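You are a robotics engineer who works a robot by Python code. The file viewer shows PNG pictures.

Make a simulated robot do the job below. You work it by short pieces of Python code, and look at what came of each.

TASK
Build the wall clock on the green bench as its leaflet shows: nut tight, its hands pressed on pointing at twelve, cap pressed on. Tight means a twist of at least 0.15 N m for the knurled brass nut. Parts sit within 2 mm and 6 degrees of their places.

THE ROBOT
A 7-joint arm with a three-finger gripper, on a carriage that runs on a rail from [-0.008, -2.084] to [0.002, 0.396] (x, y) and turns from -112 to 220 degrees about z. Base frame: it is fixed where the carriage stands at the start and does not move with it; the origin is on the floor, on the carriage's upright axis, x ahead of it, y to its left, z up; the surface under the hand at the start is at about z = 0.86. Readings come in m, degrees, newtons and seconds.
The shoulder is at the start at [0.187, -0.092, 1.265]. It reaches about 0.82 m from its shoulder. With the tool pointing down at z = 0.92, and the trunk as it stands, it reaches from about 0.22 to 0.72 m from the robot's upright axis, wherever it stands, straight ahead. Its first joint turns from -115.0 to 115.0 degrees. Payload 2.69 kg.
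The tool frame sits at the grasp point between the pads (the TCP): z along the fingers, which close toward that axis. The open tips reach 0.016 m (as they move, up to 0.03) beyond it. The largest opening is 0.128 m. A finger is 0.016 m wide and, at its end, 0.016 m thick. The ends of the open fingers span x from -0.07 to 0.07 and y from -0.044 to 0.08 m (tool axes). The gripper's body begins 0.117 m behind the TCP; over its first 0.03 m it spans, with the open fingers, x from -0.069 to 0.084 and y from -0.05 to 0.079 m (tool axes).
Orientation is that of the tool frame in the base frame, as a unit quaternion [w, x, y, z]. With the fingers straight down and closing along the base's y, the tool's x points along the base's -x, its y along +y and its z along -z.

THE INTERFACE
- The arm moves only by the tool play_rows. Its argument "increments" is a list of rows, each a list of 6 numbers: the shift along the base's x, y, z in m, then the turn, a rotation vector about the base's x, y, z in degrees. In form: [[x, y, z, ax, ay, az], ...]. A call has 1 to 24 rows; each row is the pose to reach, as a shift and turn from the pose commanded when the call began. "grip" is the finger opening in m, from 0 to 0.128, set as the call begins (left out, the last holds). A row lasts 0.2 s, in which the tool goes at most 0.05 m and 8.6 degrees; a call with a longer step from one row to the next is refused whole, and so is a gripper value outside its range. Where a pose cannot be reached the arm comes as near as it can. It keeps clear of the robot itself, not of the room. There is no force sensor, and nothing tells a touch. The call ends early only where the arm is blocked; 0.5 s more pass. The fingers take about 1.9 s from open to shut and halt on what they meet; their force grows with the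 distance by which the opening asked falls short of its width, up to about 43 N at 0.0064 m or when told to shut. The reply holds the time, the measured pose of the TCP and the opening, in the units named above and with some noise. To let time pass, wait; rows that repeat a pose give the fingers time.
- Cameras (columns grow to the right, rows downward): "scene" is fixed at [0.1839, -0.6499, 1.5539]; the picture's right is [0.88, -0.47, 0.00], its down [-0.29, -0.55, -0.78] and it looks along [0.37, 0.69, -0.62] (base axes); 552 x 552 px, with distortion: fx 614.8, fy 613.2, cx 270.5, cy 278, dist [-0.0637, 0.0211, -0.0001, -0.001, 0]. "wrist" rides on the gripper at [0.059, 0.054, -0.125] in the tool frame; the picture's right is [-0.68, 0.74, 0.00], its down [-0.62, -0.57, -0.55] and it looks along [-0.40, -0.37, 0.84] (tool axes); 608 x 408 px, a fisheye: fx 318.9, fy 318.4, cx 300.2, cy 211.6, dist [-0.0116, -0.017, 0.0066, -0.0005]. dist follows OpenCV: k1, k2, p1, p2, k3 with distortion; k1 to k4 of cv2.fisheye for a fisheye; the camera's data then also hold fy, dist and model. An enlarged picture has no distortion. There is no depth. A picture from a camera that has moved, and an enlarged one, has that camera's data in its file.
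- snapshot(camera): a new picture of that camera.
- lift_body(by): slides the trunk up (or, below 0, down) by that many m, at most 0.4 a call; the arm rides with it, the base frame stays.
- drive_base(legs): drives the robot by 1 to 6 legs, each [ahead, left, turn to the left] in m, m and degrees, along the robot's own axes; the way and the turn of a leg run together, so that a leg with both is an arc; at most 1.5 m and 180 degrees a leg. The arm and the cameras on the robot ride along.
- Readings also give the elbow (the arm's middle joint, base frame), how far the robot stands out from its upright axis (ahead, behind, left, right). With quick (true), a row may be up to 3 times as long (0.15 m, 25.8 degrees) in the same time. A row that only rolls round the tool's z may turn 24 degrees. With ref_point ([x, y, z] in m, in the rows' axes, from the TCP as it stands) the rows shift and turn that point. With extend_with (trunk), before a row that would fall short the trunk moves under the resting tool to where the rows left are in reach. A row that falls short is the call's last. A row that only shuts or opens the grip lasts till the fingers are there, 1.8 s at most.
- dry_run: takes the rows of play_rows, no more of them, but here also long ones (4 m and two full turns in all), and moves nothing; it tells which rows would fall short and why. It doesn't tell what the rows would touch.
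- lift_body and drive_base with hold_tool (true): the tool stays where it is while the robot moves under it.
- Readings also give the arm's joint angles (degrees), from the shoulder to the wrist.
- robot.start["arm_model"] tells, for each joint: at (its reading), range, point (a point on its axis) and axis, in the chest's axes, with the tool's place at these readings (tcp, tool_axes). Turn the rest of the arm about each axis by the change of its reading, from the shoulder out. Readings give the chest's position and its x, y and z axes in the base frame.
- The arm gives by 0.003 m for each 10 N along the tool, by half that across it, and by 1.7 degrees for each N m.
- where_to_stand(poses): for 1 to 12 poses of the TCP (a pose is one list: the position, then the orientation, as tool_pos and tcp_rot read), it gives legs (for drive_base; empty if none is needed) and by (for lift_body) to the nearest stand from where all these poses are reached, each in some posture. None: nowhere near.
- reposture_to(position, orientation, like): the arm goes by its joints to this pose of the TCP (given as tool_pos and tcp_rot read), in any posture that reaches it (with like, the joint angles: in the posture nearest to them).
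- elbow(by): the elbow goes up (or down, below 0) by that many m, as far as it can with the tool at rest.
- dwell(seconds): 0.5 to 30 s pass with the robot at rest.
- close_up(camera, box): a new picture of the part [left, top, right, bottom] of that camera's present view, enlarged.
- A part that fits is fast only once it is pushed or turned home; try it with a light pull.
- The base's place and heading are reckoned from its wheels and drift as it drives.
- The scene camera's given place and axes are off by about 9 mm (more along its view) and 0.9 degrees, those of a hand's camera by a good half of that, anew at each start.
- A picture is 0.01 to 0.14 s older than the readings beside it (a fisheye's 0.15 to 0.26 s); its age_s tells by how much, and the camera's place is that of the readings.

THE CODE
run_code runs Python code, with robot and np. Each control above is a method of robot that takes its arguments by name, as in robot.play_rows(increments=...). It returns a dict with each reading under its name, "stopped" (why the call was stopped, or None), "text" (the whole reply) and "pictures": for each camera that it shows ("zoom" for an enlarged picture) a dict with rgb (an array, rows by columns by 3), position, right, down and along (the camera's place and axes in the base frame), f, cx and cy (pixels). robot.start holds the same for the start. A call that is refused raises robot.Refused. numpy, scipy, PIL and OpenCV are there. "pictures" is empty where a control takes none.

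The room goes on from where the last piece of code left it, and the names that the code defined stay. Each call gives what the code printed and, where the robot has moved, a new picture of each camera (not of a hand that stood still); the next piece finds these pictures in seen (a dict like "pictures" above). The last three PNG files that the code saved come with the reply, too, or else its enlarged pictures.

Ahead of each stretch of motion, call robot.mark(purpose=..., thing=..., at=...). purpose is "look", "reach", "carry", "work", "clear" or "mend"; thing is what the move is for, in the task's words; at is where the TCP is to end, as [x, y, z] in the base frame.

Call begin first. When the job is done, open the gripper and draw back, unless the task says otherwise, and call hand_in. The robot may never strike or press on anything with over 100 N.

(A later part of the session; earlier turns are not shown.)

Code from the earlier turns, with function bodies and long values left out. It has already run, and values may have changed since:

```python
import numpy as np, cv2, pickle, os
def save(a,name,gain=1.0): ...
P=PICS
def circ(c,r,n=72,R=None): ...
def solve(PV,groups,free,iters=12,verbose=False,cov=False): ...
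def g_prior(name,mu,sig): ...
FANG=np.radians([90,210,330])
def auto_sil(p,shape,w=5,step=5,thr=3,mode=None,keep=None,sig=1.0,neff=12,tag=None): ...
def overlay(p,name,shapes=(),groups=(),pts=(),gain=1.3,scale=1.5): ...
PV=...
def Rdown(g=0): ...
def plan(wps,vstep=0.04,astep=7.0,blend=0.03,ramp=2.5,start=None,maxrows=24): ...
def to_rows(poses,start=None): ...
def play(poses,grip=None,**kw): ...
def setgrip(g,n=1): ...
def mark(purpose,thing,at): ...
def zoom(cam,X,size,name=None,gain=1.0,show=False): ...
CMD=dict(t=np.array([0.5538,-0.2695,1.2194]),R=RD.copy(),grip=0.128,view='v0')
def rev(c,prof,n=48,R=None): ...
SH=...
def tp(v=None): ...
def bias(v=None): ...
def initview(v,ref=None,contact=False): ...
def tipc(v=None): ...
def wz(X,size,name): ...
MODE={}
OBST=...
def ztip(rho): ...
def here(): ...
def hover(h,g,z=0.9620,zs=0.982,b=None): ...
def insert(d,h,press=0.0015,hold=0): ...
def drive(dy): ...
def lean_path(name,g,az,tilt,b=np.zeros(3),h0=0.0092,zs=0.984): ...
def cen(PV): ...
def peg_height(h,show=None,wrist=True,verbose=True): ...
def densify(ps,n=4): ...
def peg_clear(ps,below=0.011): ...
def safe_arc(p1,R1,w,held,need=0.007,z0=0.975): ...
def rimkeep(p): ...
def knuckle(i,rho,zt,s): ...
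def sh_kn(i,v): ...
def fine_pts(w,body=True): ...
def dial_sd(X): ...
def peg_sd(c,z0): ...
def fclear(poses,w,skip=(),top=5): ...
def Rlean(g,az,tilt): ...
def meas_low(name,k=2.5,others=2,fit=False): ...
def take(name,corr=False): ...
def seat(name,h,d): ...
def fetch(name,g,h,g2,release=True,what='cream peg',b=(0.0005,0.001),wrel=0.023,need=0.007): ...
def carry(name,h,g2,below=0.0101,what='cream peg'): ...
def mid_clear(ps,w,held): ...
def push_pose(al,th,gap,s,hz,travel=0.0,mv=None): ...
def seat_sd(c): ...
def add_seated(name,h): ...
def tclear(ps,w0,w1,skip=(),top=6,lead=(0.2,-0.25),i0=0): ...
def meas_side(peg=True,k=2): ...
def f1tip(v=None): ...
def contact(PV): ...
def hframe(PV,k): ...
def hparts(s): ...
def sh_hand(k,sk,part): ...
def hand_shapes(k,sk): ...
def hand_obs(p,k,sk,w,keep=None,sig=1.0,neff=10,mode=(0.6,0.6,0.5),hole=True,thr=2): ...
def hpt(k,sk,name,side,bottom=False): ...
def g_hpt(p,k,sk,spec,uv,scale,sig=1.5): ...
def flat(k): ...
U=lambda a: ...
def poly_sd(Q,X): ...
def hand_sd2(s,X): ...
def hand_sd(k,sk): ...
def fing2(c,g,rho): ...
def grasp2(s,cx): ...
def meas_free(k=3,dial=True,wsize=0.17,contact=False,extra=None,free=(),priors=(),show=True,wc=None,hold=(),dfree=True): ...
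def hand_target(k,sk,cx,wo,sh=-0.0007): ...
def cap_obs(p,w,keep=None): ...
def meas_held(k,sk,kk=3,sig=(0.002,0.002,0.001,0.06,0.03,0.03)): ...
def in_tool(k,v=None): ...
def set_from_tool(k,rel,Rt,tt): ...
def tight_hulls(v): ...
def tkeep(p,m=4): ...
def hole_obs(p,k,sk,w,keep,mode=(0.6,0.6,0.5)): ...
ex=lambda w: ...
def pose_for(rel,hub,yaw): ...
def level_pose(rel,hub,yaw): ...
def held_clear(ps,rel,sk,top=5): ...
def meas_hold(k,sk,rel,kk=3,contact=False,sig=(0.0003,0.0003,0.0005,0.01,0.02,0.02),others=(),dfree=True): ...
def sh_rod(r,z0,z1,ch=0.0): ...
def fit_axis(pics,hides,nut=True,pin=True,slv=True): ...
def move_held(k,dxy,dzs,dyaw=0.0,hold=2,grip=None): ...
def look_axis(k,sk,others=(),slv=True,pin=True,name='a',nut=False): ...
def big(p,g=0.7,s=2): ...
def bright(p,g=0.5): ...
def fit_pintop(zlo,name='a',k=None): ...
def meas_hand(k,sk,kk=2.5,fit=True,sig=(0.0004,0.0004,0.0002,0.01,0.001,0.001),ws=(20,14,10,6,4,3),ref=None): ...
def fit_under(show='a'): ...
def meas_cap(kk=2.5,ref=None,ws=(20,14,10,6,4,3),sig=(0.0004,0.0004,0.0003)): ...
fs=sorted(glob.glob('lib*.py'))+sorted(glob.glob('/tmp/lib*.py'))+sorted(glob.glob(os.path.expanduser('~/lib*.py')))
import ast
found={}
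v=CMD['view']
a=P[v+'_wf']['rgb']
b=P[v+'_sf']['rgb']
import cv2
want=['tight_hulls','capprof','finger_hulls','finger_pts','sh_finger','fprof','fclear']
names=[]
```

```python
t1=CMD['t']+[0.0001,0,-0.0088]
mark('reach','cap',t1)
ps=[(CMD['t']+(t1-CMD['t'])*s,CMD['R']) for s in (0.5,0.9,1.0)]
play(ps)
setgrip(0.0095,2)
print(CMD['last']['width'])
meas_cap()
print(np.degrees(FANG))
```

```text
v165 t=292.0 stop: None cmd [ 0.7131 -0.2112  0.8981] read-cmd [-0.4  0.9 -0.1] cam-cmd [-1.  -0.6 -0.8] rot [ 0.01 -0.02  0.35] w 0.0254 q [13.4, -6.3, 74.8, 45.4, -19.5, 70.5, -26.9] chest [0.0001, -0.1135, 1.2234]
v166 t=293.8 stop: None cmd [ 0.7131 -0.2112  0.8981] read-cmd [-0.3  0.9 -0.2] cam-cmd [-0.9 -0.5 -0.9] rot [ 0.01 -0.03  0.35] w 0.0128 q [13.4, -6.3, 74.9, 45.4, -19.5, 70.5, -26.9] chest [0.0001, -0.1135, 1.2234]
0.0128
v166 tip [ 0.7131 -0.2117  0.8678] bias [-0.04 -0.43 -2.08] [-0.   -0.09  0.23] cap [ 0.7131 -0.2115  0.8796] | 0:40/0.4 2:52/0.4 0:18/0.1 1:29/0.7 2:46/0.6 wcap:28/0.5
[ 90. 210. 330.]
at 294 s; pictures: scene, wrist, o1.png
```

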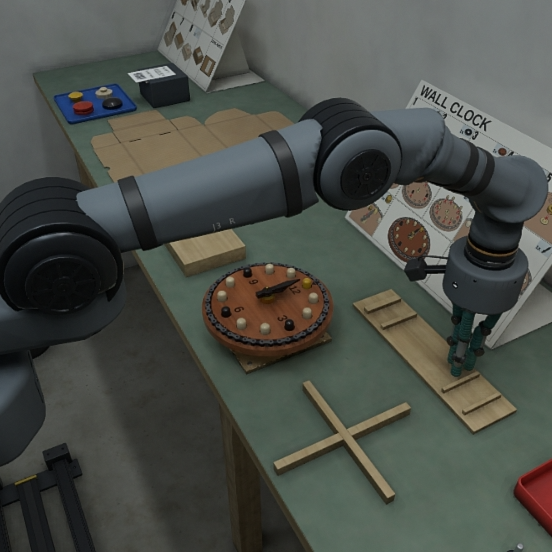

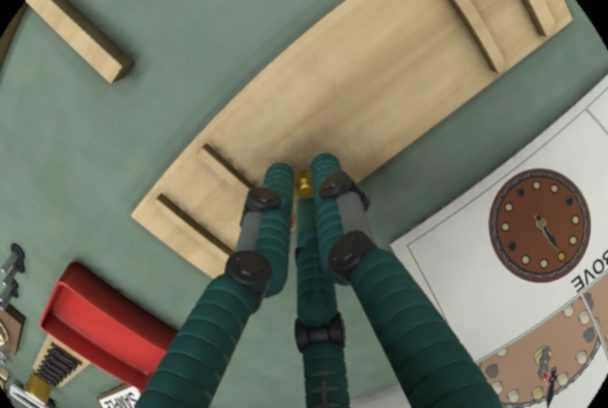

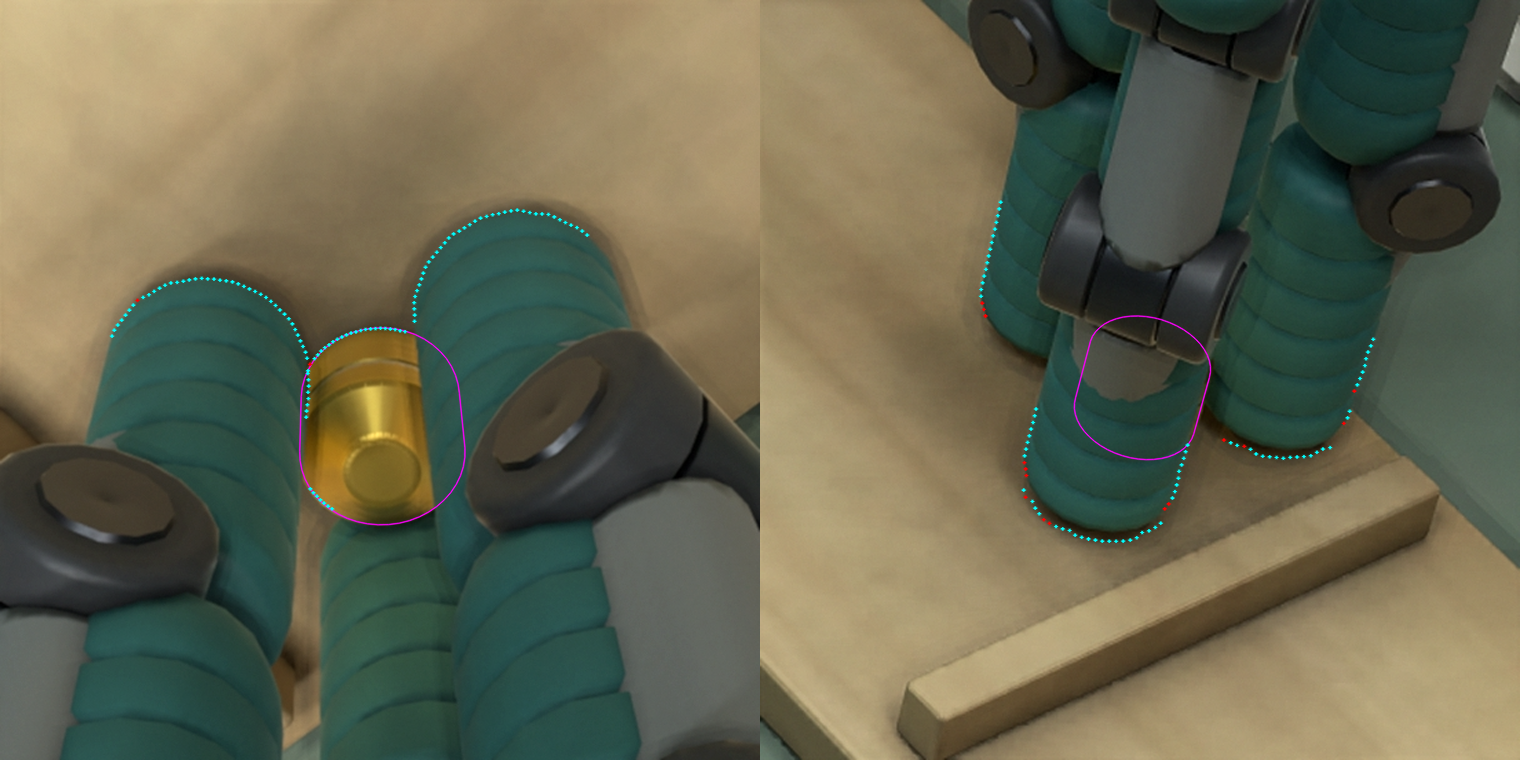

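```python
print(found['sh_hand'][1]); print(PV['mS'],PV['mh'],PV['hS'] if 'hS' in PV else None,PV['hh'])
v=CMD['view']
sf=P[v+'_sf']; save(bright(sf,0.6),'sfb')
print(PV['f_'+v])
```

```text
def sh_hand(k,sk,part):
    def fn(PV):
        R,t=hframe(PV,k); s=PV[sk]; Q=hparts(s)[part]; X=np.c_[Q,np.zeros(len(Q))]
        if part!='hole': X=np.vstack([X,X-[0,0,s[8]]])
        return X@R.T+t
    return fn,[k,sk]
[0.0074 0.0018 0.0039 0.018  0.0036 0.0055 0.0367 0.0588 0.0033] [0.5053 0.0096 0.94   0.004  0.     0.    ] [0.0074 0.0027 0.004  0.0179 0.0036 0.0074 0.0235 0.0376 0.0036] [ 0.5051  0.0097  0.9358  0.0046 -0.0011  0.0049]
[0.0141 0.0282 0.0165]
at 294 s; pictures: sfb.png
```

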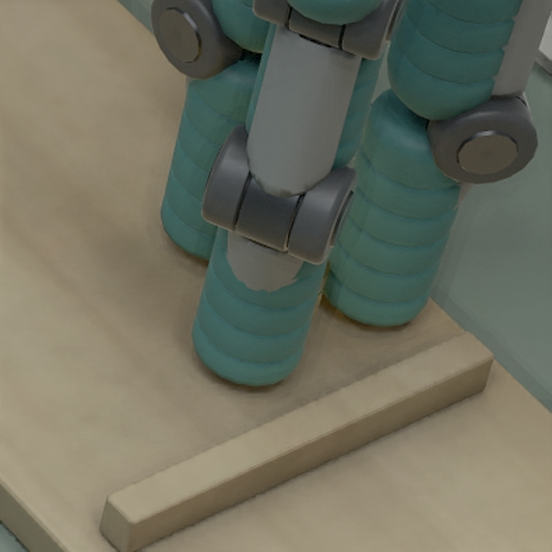

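```python
OBST.pop('cap',None)
t0=CMD['t'].copy(); ax=PV['ax']
Rg=Rdown(-25)
tH=np.r_[ax+[0.0003,0.0003],0.9820]
wps=[(t0+[0,0,0.035],CMD['R']),(np.r_[t0[:2]+0.12*(tH[:2]-t0[:2]),0.995],Rdown(-3)),(np.r_[tH[:2]+0.06*(t0[:2]-tH[:2]),1.005],Rg),(tH+[0,0,0.008],Rg,0.02),(tH,Rg,0.01)]
ps=plan(wps,blend=0.02)
print(len(ps),fclear(ps,0.013))
for t,R in ps: print(t.round(4))
d=robot.dry_run(increments=to_rows(ps[:24])); print(d['text'][:400])
```

```text
14 [('shaft', 8.6, 13), ('railA', 9.0, 0), ('tray', 10.2, 0), ('mh', 13.3, 13), ('table', 17.3, 0)]
[ 0.7131 -0.2112  0.9056]
[ 0.7121 -0.2102  0.9279]
[ 0.7022 -0.1996  0.9602]
[ 0.6873 -0.1838  0.9902]
[ 0.6624 -0.1573  0.9965]
[ 0.6368 -0.13    0.998 ]
[ 0.6113 -0.1028  0.9995]
[ 0.5857 -0.0755  1.001 ]
[ 0.5601 -0.0482  1.0025]
[ 0.5345 -0.021   1.004 ]
[0.5147 0.0002 1.0003]
[0.5066 0.0088 0.9892]
[0.5055 0.01   0.9839]
[0.5055 0.01   0.982 ]
every row is in reach
at 294 s; pictures: scene, wrist
```

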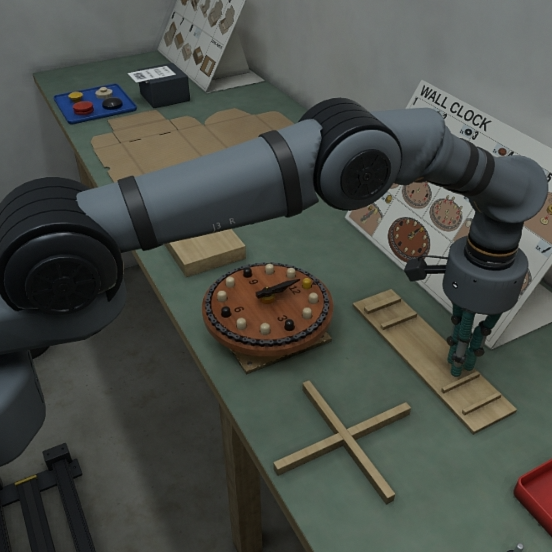

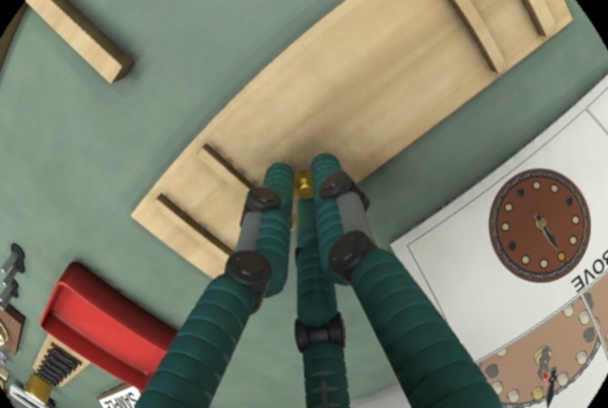

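```python
mark('carry','cap',np.r_[PV['ax'],0.9705])
play(ps+[ps[-1]]*2)
v=CMD['view']
def cap_here():
    Rt,tt=tp(CMD['view']); return tt+Rt[:,2]*(0.0302-0.0125)
initview(v,None)
PV['cap']=cap_here()
meas_free(hold=[lambda:SH['cap'][0](PV)]+[(lambda s=s:s[0](PV)) for s in hand_shapes('mh','mS')[:3]])
PV['cap']=cap_here(); print(PV['cap'])
wf=wz(np.r_[PV['ax'],0.950],0.045,'wc'); sf=zoom('scene',np.r_[PV['ax'],0.950],0.05,v+'_sc')
save(np.hstack([cv2.resize(bright(wf,0.7)['rgb'],(760,760)),cv2.resize(bright(sf,0.7)['rgb'],(760,760))]),'raw')
```

```text
v167 t=297.2 stop: None cmd [0.5055 0.01   0.982 ] read-cmd [-1.   1.6  0.3] cam-cmd [-0.3  0.6  0.2] rot [0.18 0.03 0.3 ] w 0.0128 q [3.3, -27.6, 31.1, 121.0, -7.7, 32.4, 40.2] chest [-0.0009, -0.1133, 1.2241]
v167 tip [0.5051 0.0112 0.9537] bias [-0.34  1.12 -0.13] [0.14 0.11 0.42] dial [0.5055 0.0102 0.919 ] [0.05 0.01 0.01] | 0:34/0.2 2:42/0.4 0:4/1.4 1:51/0.3 2:51/0.2 scene:78/0.1 wrist:60/0.1 out:86/0.1 all:122/0.1
[0.5051 0.0112 0.9642]
at 297 s; pictures: scene, wrist, o1.png, raw.png
```

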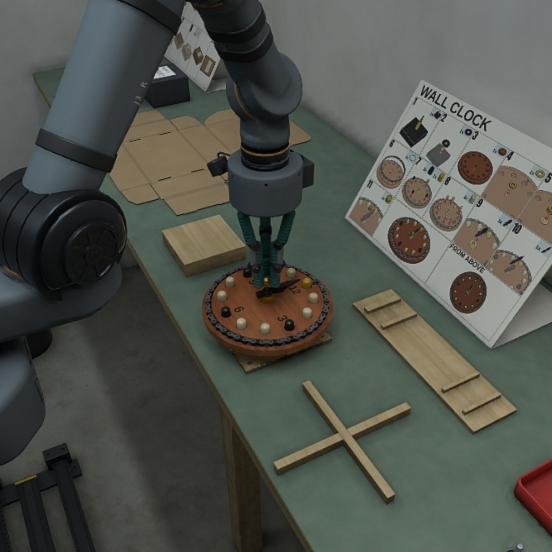

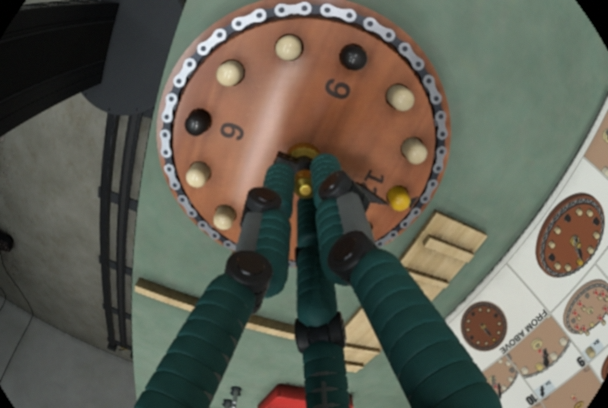

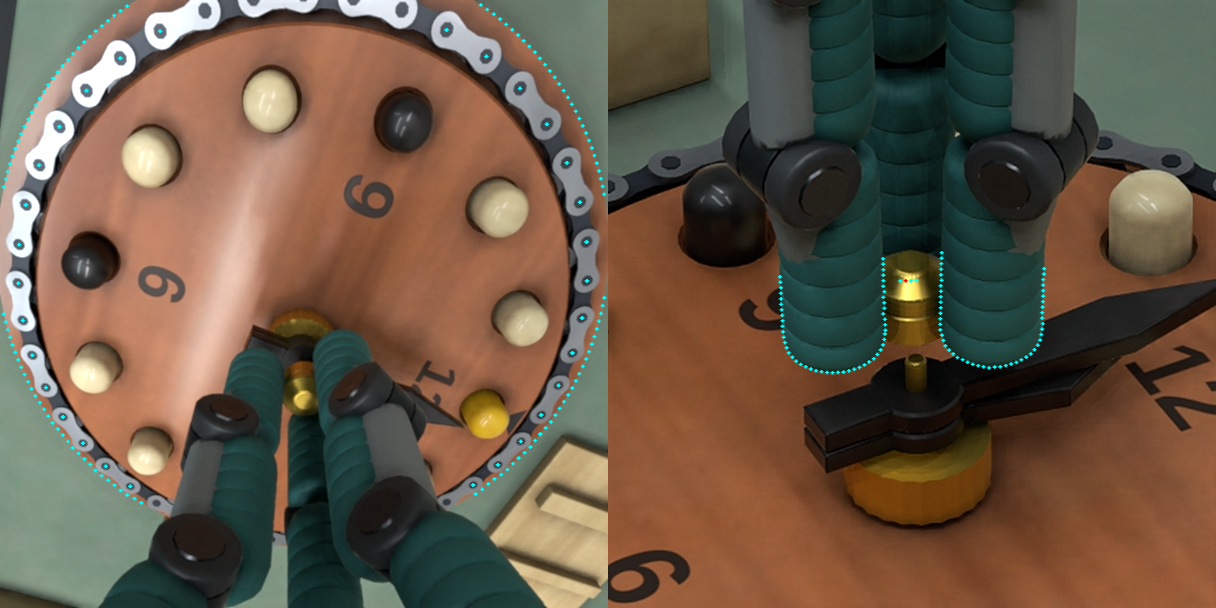

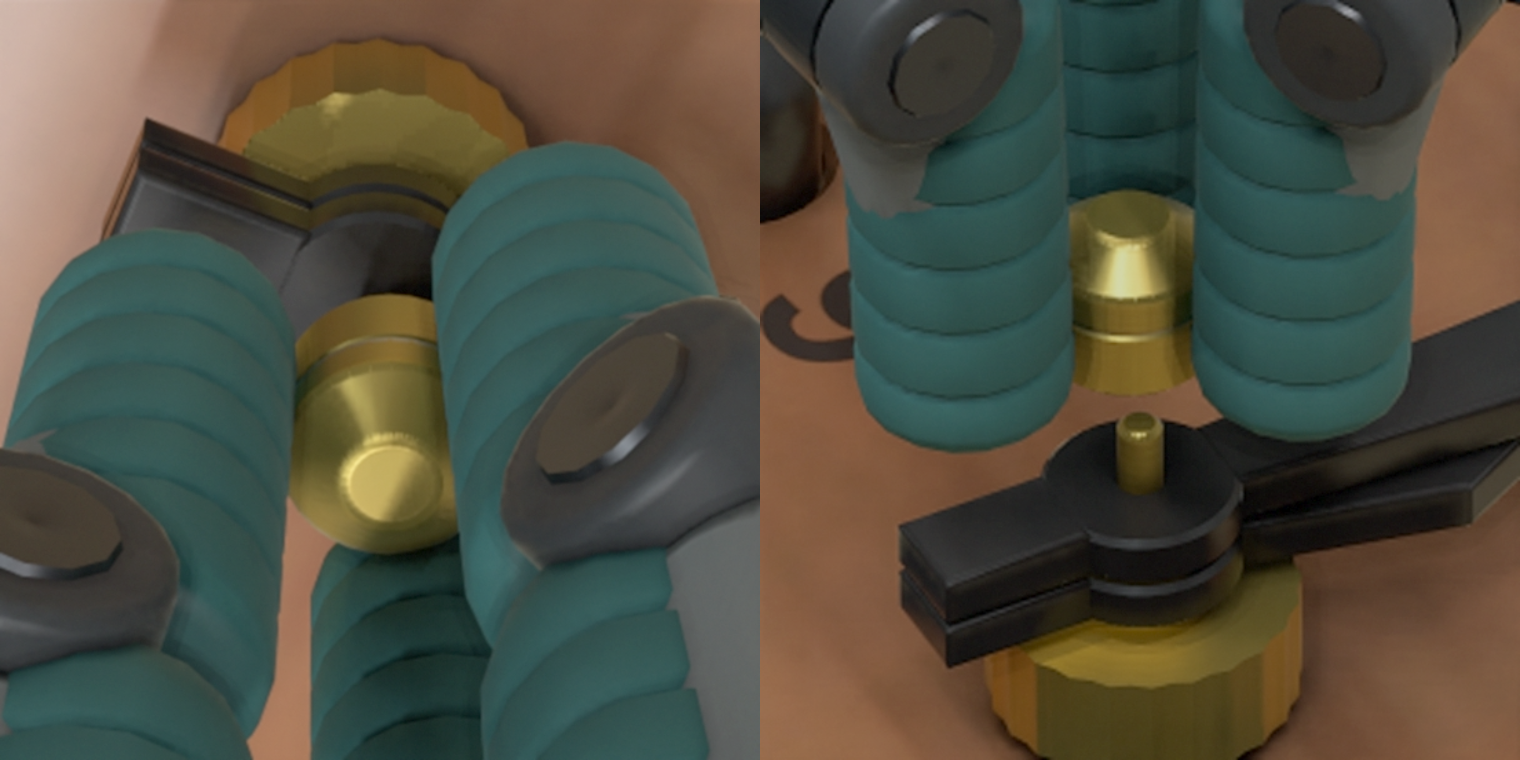

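```python
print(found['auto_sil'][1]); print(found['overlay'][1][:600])
v=CMD['view']; wf=P[v+'_wc']; sf=P[v+'_sc']
def capfit(wf,sf,sig=(0.001,0.001,0.001),name='a'):
    c0=PV['cap'].copy()
    for w in (12,8,5,3):
        G=[]
        for p in (wf,sf):
            G.append(auto_sil(p,SH['cap'],w=w,step=3,thr=2,mode=(0.5,0.3,-0.7) if False else MODE.get('cap'),keep=tkeep(p,3),sig=1.0,neff=8,tag=(p['cam'],p['cam'][0]+'cap')))
        G=[g for g in G if g]
        for g in G: g['c']=max(1.5,w/3)
        c,sd=solve(PV,G+[g_prior('cap',c0,sig)],['cap'],5,cov=True)
    print('cap',PV['cap'].round(5),(sd['cap']*1000).round(2),' '.join('%s:%d/%.1f'%(g['tag'][-1],len(g['pts']),np.median(abs(g['f'](PV)))) for g in G),'cap-tip',((PV['cap']-tipc())*1000).round(2))
    top=(lambda PV:circ(PV['cap'],PV['capS'][2],40)),['cap']
    pin=(lambda PV:rev([PV['ax'][0],PV['ax'][1],0],[(0.0017,0.940),(0.0017,0.9456),(0.0012,0.9461)],48)),['ax']
    shp=[SH['cap'],top,pin]+hand_shapes('mh','mS')[:2]
    save(np.hstack([overlay(bright(wf,0.7),None,shp,G,gain=1.0,scale=1.25),overlay(bright(sf,0.7),None,shp,G,gain=1.1,scale=760/552)[:760,:760]]),name)
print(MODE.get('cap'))
capfit(wf,sf)
```

```text
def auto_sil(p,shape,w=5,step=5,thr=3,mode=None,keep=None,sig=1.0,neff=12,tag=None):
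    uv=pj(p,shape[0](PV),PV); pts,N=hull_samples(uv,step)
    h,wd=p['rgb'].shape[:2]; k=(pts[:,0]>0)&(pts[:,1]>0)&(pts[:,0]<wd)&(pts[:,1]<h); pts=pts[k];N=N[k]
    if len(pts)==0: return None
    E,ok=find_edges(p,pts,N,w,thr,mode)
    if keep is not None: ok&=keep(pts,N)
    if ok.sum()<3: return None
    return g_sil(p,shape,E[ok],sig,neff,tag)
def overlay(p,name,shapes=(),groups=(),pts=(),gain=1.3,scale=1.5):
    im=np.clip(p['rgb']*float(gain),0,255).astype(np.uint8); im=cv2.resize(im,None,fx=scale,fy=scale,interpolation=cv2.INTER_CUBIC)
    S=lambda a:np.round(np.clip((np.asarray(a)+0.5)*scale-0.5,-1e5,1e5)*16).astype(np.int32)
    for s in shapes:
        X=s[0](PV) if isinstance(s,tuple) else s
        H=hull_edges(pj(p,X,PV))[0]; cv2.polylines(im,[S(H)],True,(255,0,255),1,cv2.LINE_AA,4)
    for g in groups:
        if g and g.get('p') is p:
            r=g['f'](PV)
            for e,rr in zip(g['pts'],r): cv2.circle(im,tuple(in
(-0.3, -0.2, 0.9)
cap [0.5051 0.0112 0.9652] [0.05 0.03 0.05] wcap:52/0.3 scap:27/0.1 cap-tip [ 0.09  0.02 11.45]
at 297 s; pictures: a.png
```

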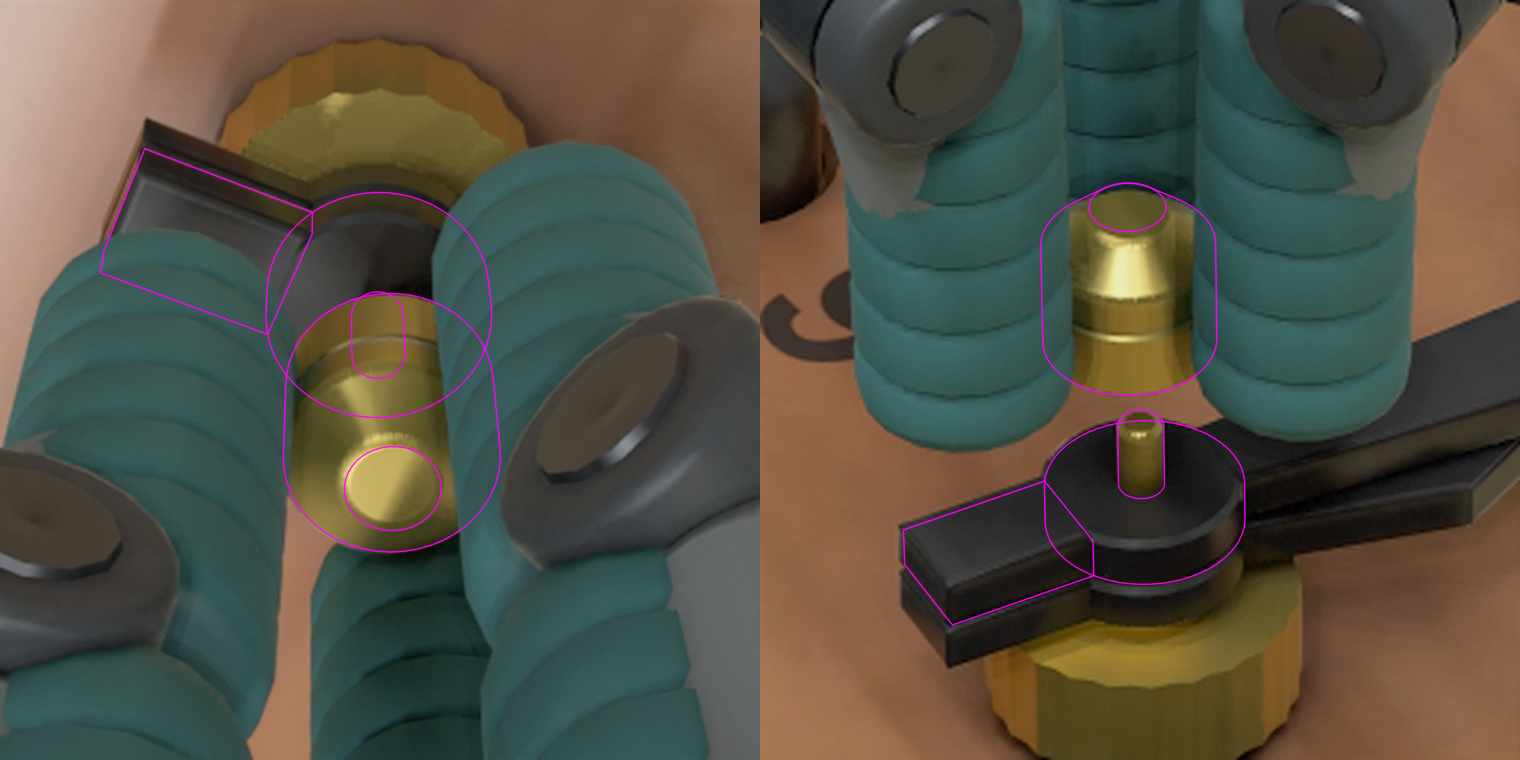

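```python
CAPREL=PV['cap']-tipc()
def meas_heldcap(name='a',contact=False):
    v=CMD['view']; initview(v,None,contact); PV['cap']=tipc(v)+CAPREL
    meas_free(contact=contact,hold=[lambda:SH['cap'][0](PV)]+[(lambda s=s:s[0](PV)) for s in hand_shapes('mh','mS')[:3]],show=False)
    PV['cap']=tipc(v)+CAPREL
    wf=wz(np.r_[PV['ax'],0.947],0.045,'wc'); sf=zoom('scene',np.r_[PV['ax'],0.946],0.05,v+'_sc')
    capfit(wf,sf,sig=(0.0005,0.0005,0.0005),name=name)
    print('cap-axis',((PV['cap'][:2]-PV['ax'])*1000).round(2),'cap bottom',round(PV['cap'][2]-0.0125,4))
    save(np.hstack([cv2.resize(bright(wf,0.7)['rgb'],(760,760)),cv2.resize(bright(sf,0.7)['rgb'],(760,760))]),'raw')
d=PV['ax']-PV['cap'][:2]; print(d)
move_held('cap',d,[-0.003,-0.0052])
meas_heldcap()
```

```text
[ 0.     -0.0015]
v168 t=298.1 stop: None cmd [0.5055 0.0085 0.9768] read-cmd [-0.1 -0.6  1.6] cam-cmd [-0.3  0.7  0.2] rot [ 0.05 -0.03  0.3 ] w 0.0128 q [3.5, -27.5, 32.0, 121.1, -7.4, 31.3, 40.3] chest [-0.001, -0.1133, 1.2241]
v168 tip [0.5056 0.0092 0.9487] bias [0.29 0.63 0.03] [0.08 0.29 0.4 ] dial [0.5056 0.0102 0.919 ] [0.05 0.01 0.01] | 0:34/0.3 2:41/0.4 0:4/1.6 1:51/0.2 2:51/0.3 scene:78/0.1 wrist:60/0.2 out:86/0.1 all:122/0.2
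cap [0.5057 0.0092 0.9602] [0.05 0.03 0.05] wcap:52/0.4 scap:28/0.2 cap-tip [ 0.06  0.08 11.54]
cap-axis [ 0.51 -0.46] cap bottom 0.9477
at 298 s; pictures: scene, wrist, a.png, raw.png
```

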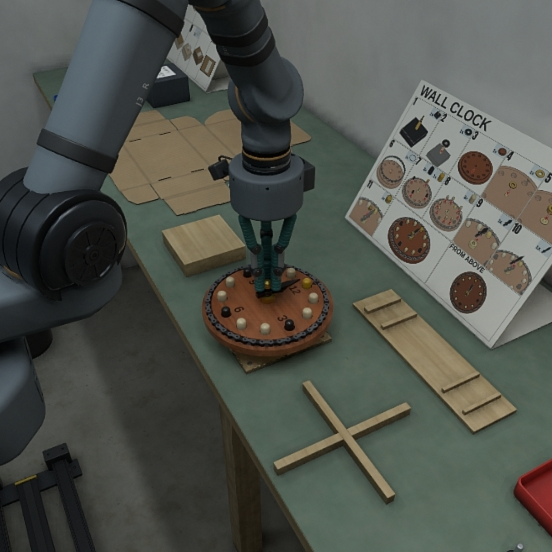

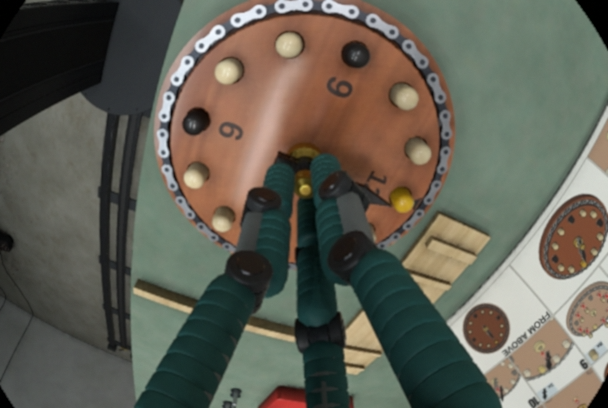

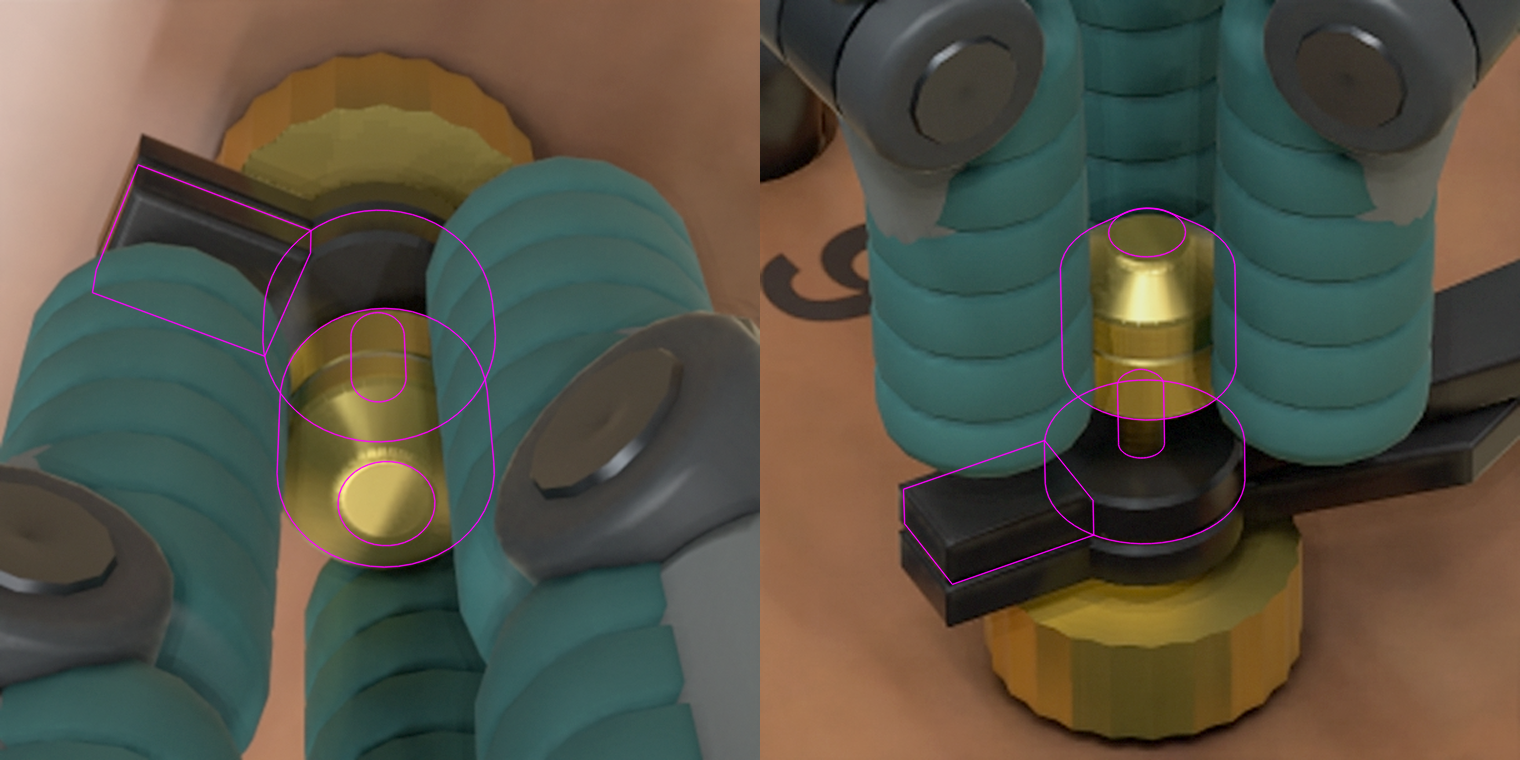

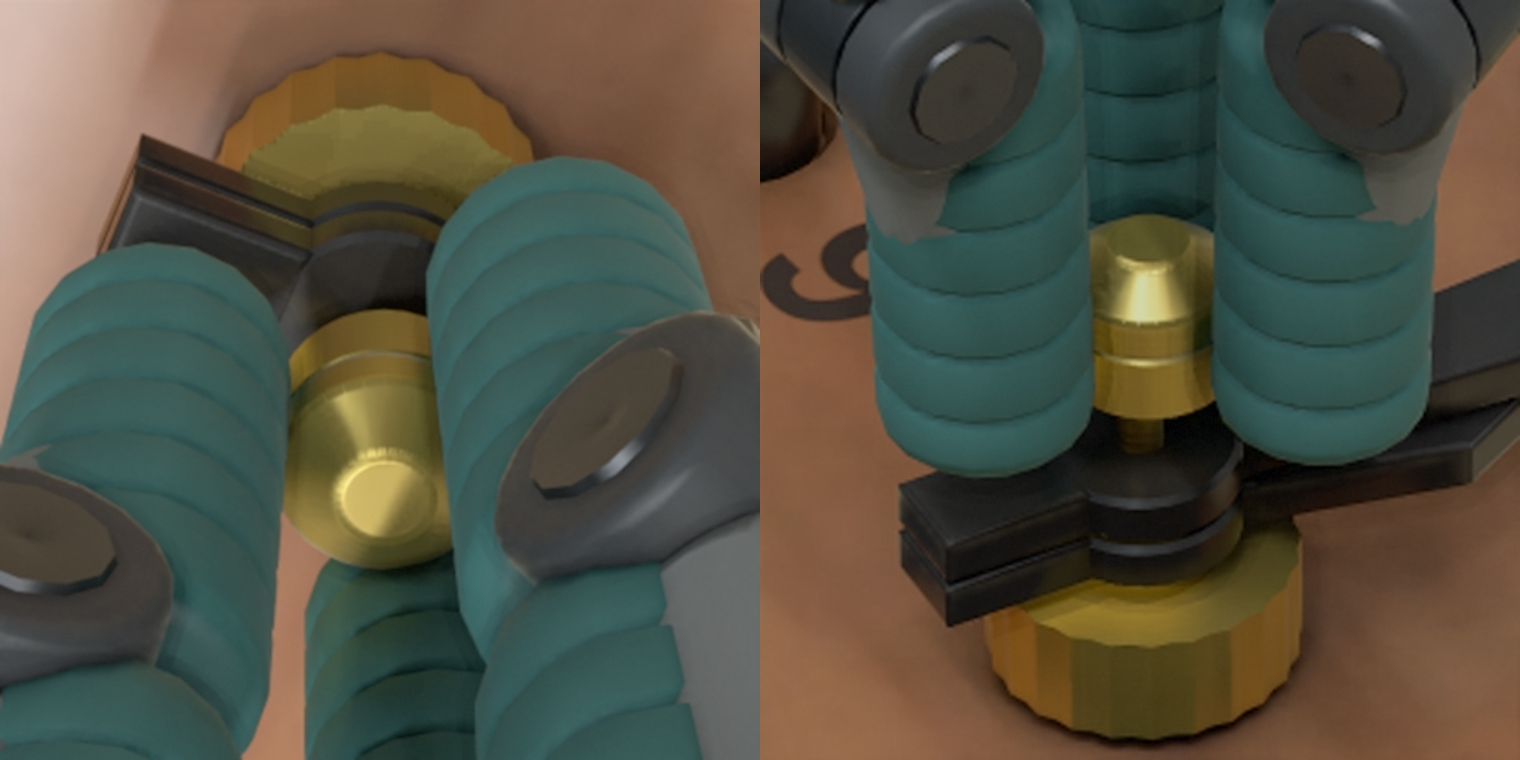

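```python
move_held('cap',[-0.0004,0.0003],[-0.0012,-0.003,-0.005])
meas_heldcap(contact=True)
```

```text
v169 t=299.2 stop: None cmd [0.5051 0.0088 0.9718] read-cmd [-0.1  0.9  0.3] cam-cmd [-0.1  1.   0.9] rot [ 0.1  -0.05  0.32] w 0.0128 q [3.5, -27.6, 32.8, 121.4, -7.0, 29.9, 40.7] chest [-0.001, -0.1133, 1.2241]
v169 tip [0.5048 0.0096 0.9434] bias [-0.19  0.74 -0.22] [0.17 0.16 0.47] dial [0.5055 0.0102 0.919 ] [0.06 0.01 0.01] | 0:34/0.3 2:44/0.4 0:4/1.3 1:51/0.2 2:50/0.3 scene:78/0.1 wrist:60/0.1 out:86/0.1 all:118/0.1
cap [0.5048 0.0096 0.9548] [0.05 0.03 0.05] wcap:51/0.5 scap:28/0.1 cap-tip [ 0.    0.01 11.43]
cap-axis [-0.36 -0.08] cap bottom 0.9423
at 299 s; pictures: scene, wrist, a.png, raw.png
```

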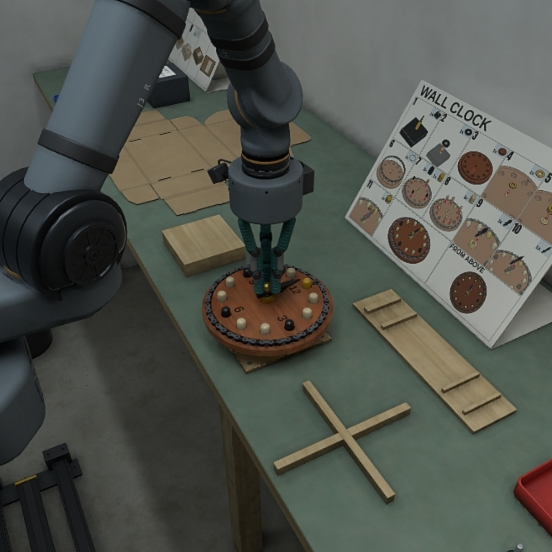

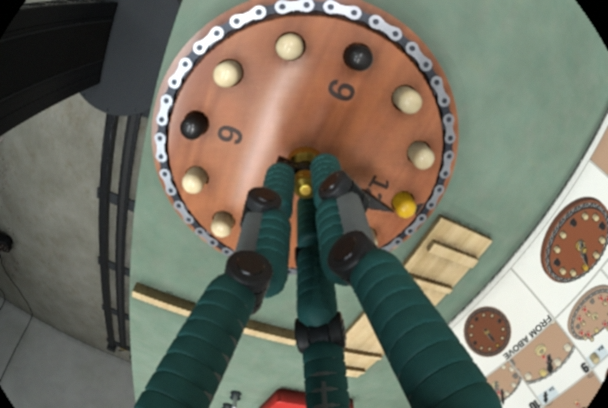

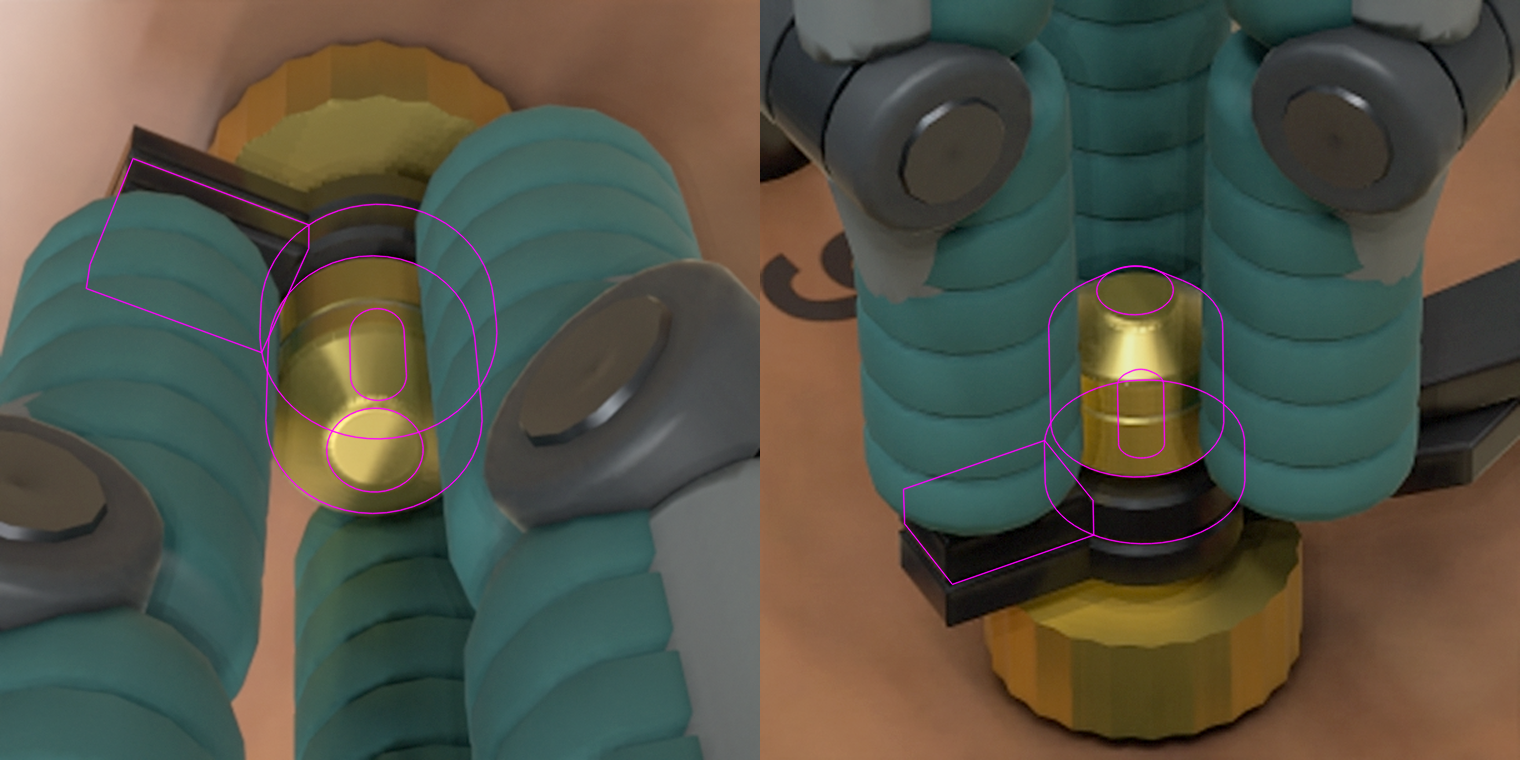

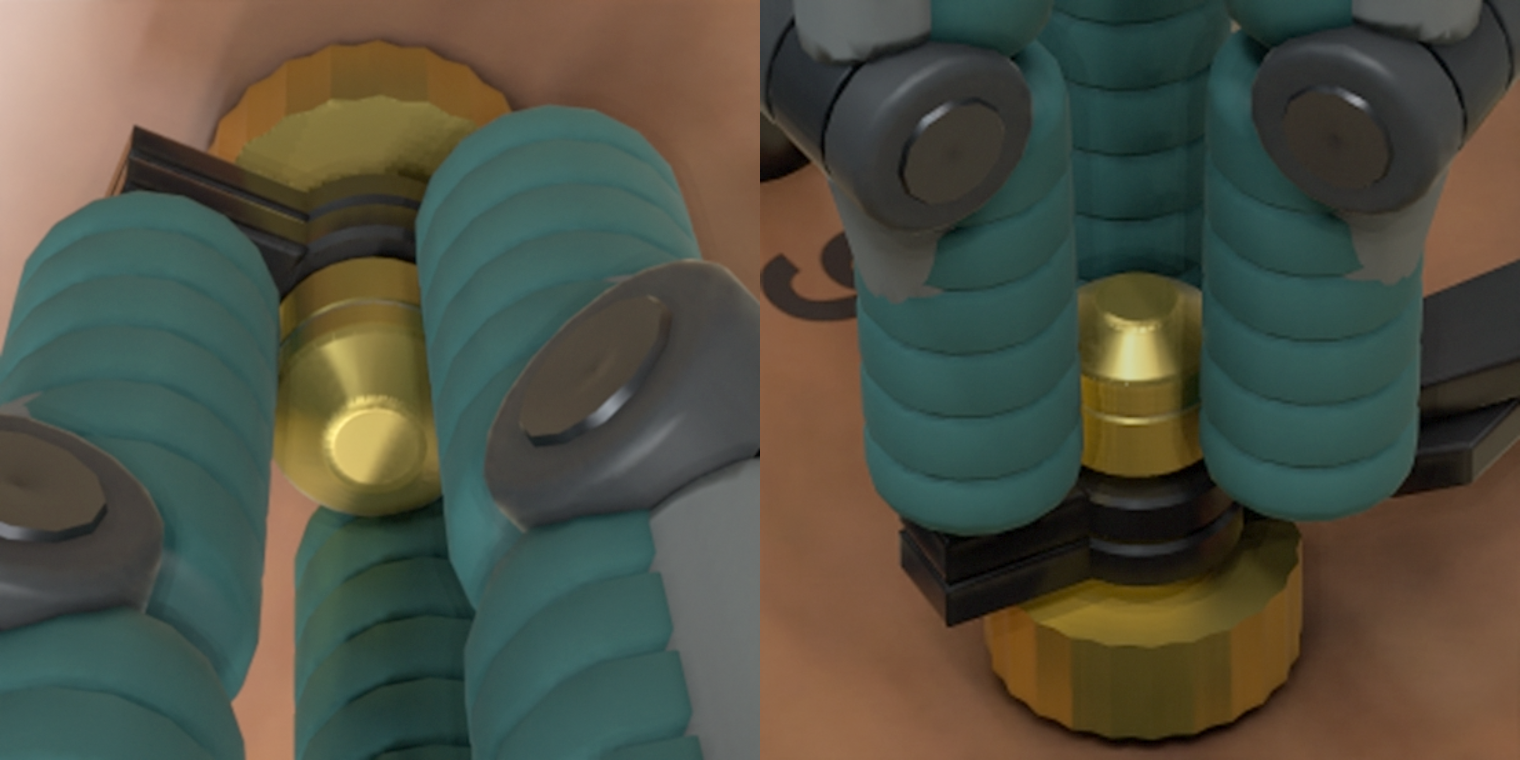

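```python
mark('work','cap',np.r_[PV['ax'],0.9695])
move_held('cap',[0.0002,0.0],[0,-0.001,-0.003,-0.005,-0.0068,-0.0078],hold=2,grip=0.005)
meas_heldcap(contact=True)
```

```text
v170 t=301.2 stop: None cmd [0.5053 0.0088 0.964 ] read-cmd [-1.6 -0.4  6.1] cam-cmd [-0.3  0.8  6.8] rot [ 0.06 -0.54  0.24] w 0.0128 q [3.3, -27.6, 33.2, 121.7, -7.3, 28.9, 41.7] chest [-0.0028, -0.1126, 1.2237]
v170 tip [0.505  0.0096 0.942 ] bias [-0.47  0.78  6.19] [ 0.06 -0.34  0.37] dial [0.5055 0.0101 0.919 ] [0.06 0.01 0.01] | 0:34/0.3 2:44/0.3 0:3/1.7 1:51/0.3 2:50/0.3 scene:78/0.1 wrist:60/0.1 out:86/0.1 all:125/0.1
cap [0.505  0.0096 0.9535] [0.05 0.03 0.05] wcap:48/0.3 scap:26/0.3 cap-tip [ 0.02  0.03 11.49]
cap-axis [-0.18 -0.07] cap bottom 0.941
at 301 s; pictures: scene, wrist, a.png, raw.png
```

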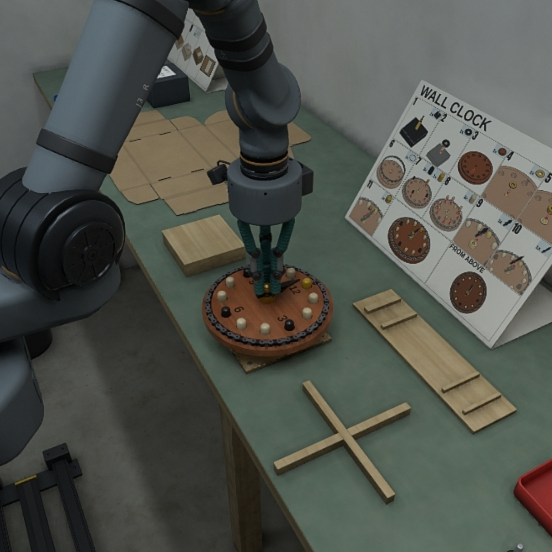

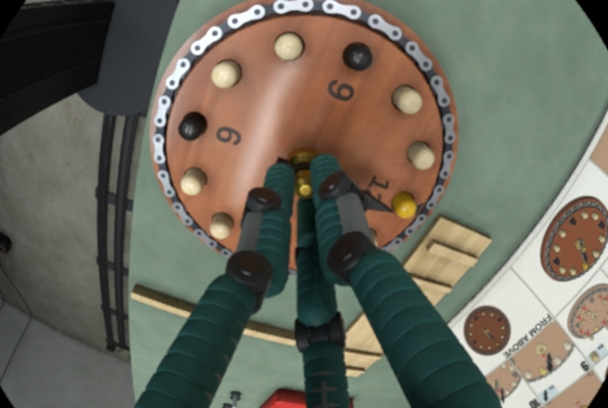

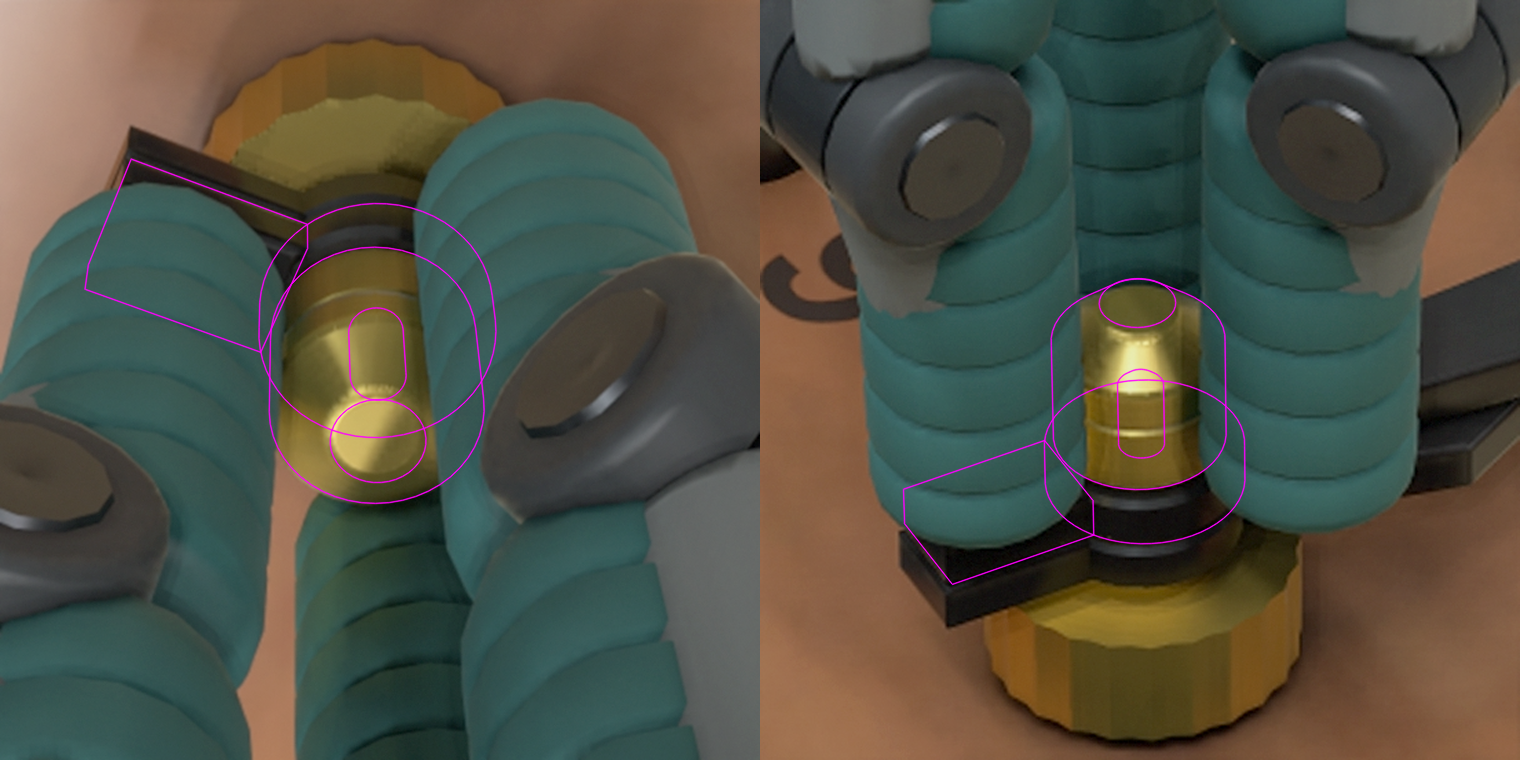

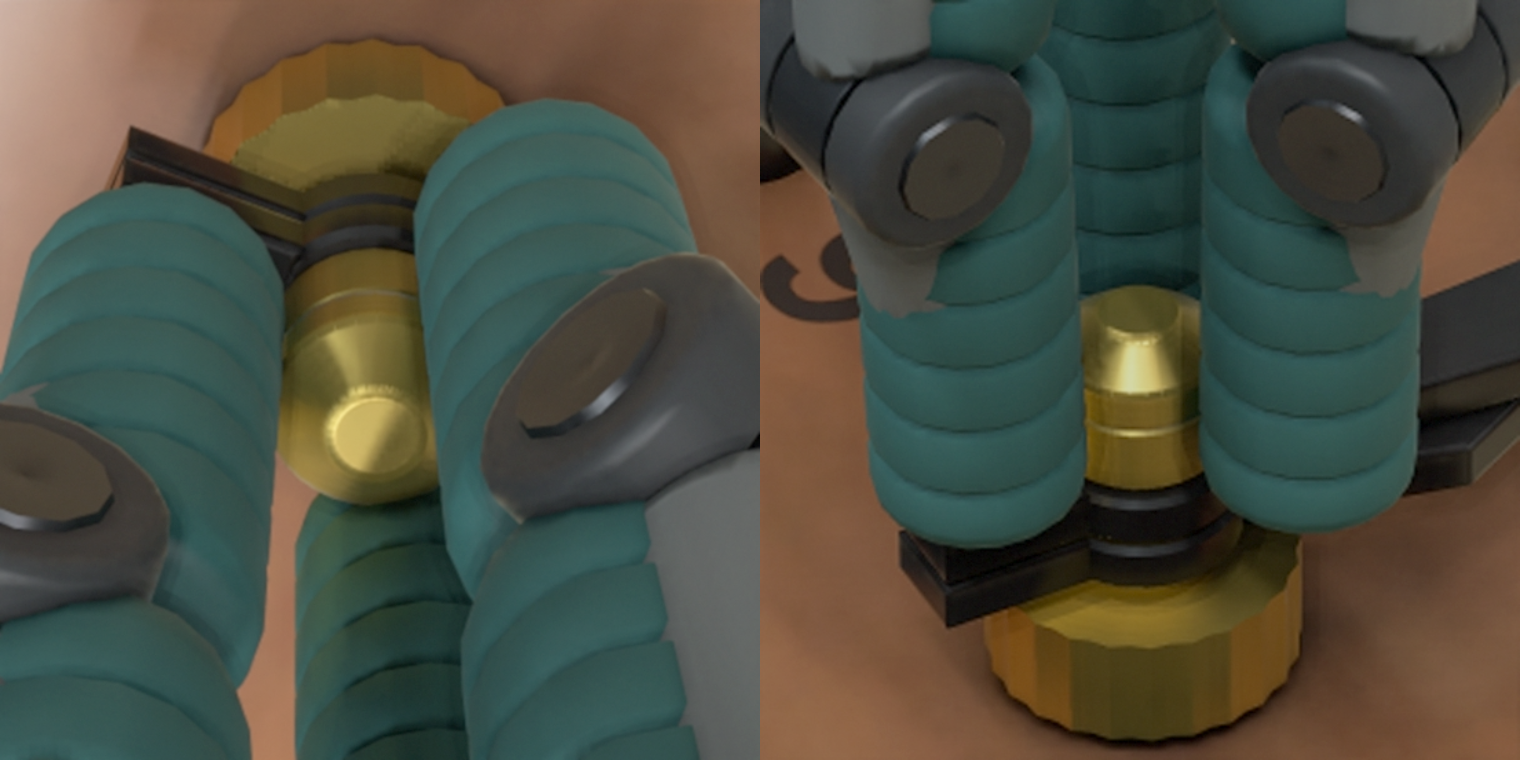

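```python
capP=PV['cap'].copy(); zt=tp()[1][2]; print(zt)
dz=zt+0.0025-CMD['t'][2]
move_held('cap',[0,0],[dz*0.45,dz*0.8,dz],hold=2)
meas_heldcap(contact=True)
print('cap rose by',((PV['cap']-capP)*1000).round(2))
```

```text
0.9701855796439142
v171 t=302.3 stop: None cmd [0.5053 0.0088 0.9727] read-cmd [-0.8 -1.2 -1.9] cam-cmd [-1.6  0.5 -1.2] rot [-0.13 -0.12  0.24] w 0.0128 q [3.4, -27.6, 32.8, 121.8, -7.4, 29.4, 41.4] chest [0.0008, -0.113, 1.2257]
v171 tip [0.5047 0.009  0.942 ] bias [-0.57  0.16 -2.5 ] [ 0.06 -0.01  0.29] dial [0.5051 0.0095 0.919 ] [-0.02  0.01  0.06] | 0:34/0.3 2:44/0.3 0:4/1.7 1:51/0.3 2:50/0.5 scene:78/0.2 wrist:64/0.1 out:86/0.2 all:129/0.1
cap [0.5048 0.009  0.9536] [0.05 0.03 0.05] wcap:46/0.3 scap:26/0.2 cap-tip [ 0.05  0.04 11.52]
cap-axis [-0.41 -0.68] cap bottom 0.9411
cap rose by [-0.23 -0.61  0.03]
at 302 s; pictures: scene, wrist, a.png, raw.png
```

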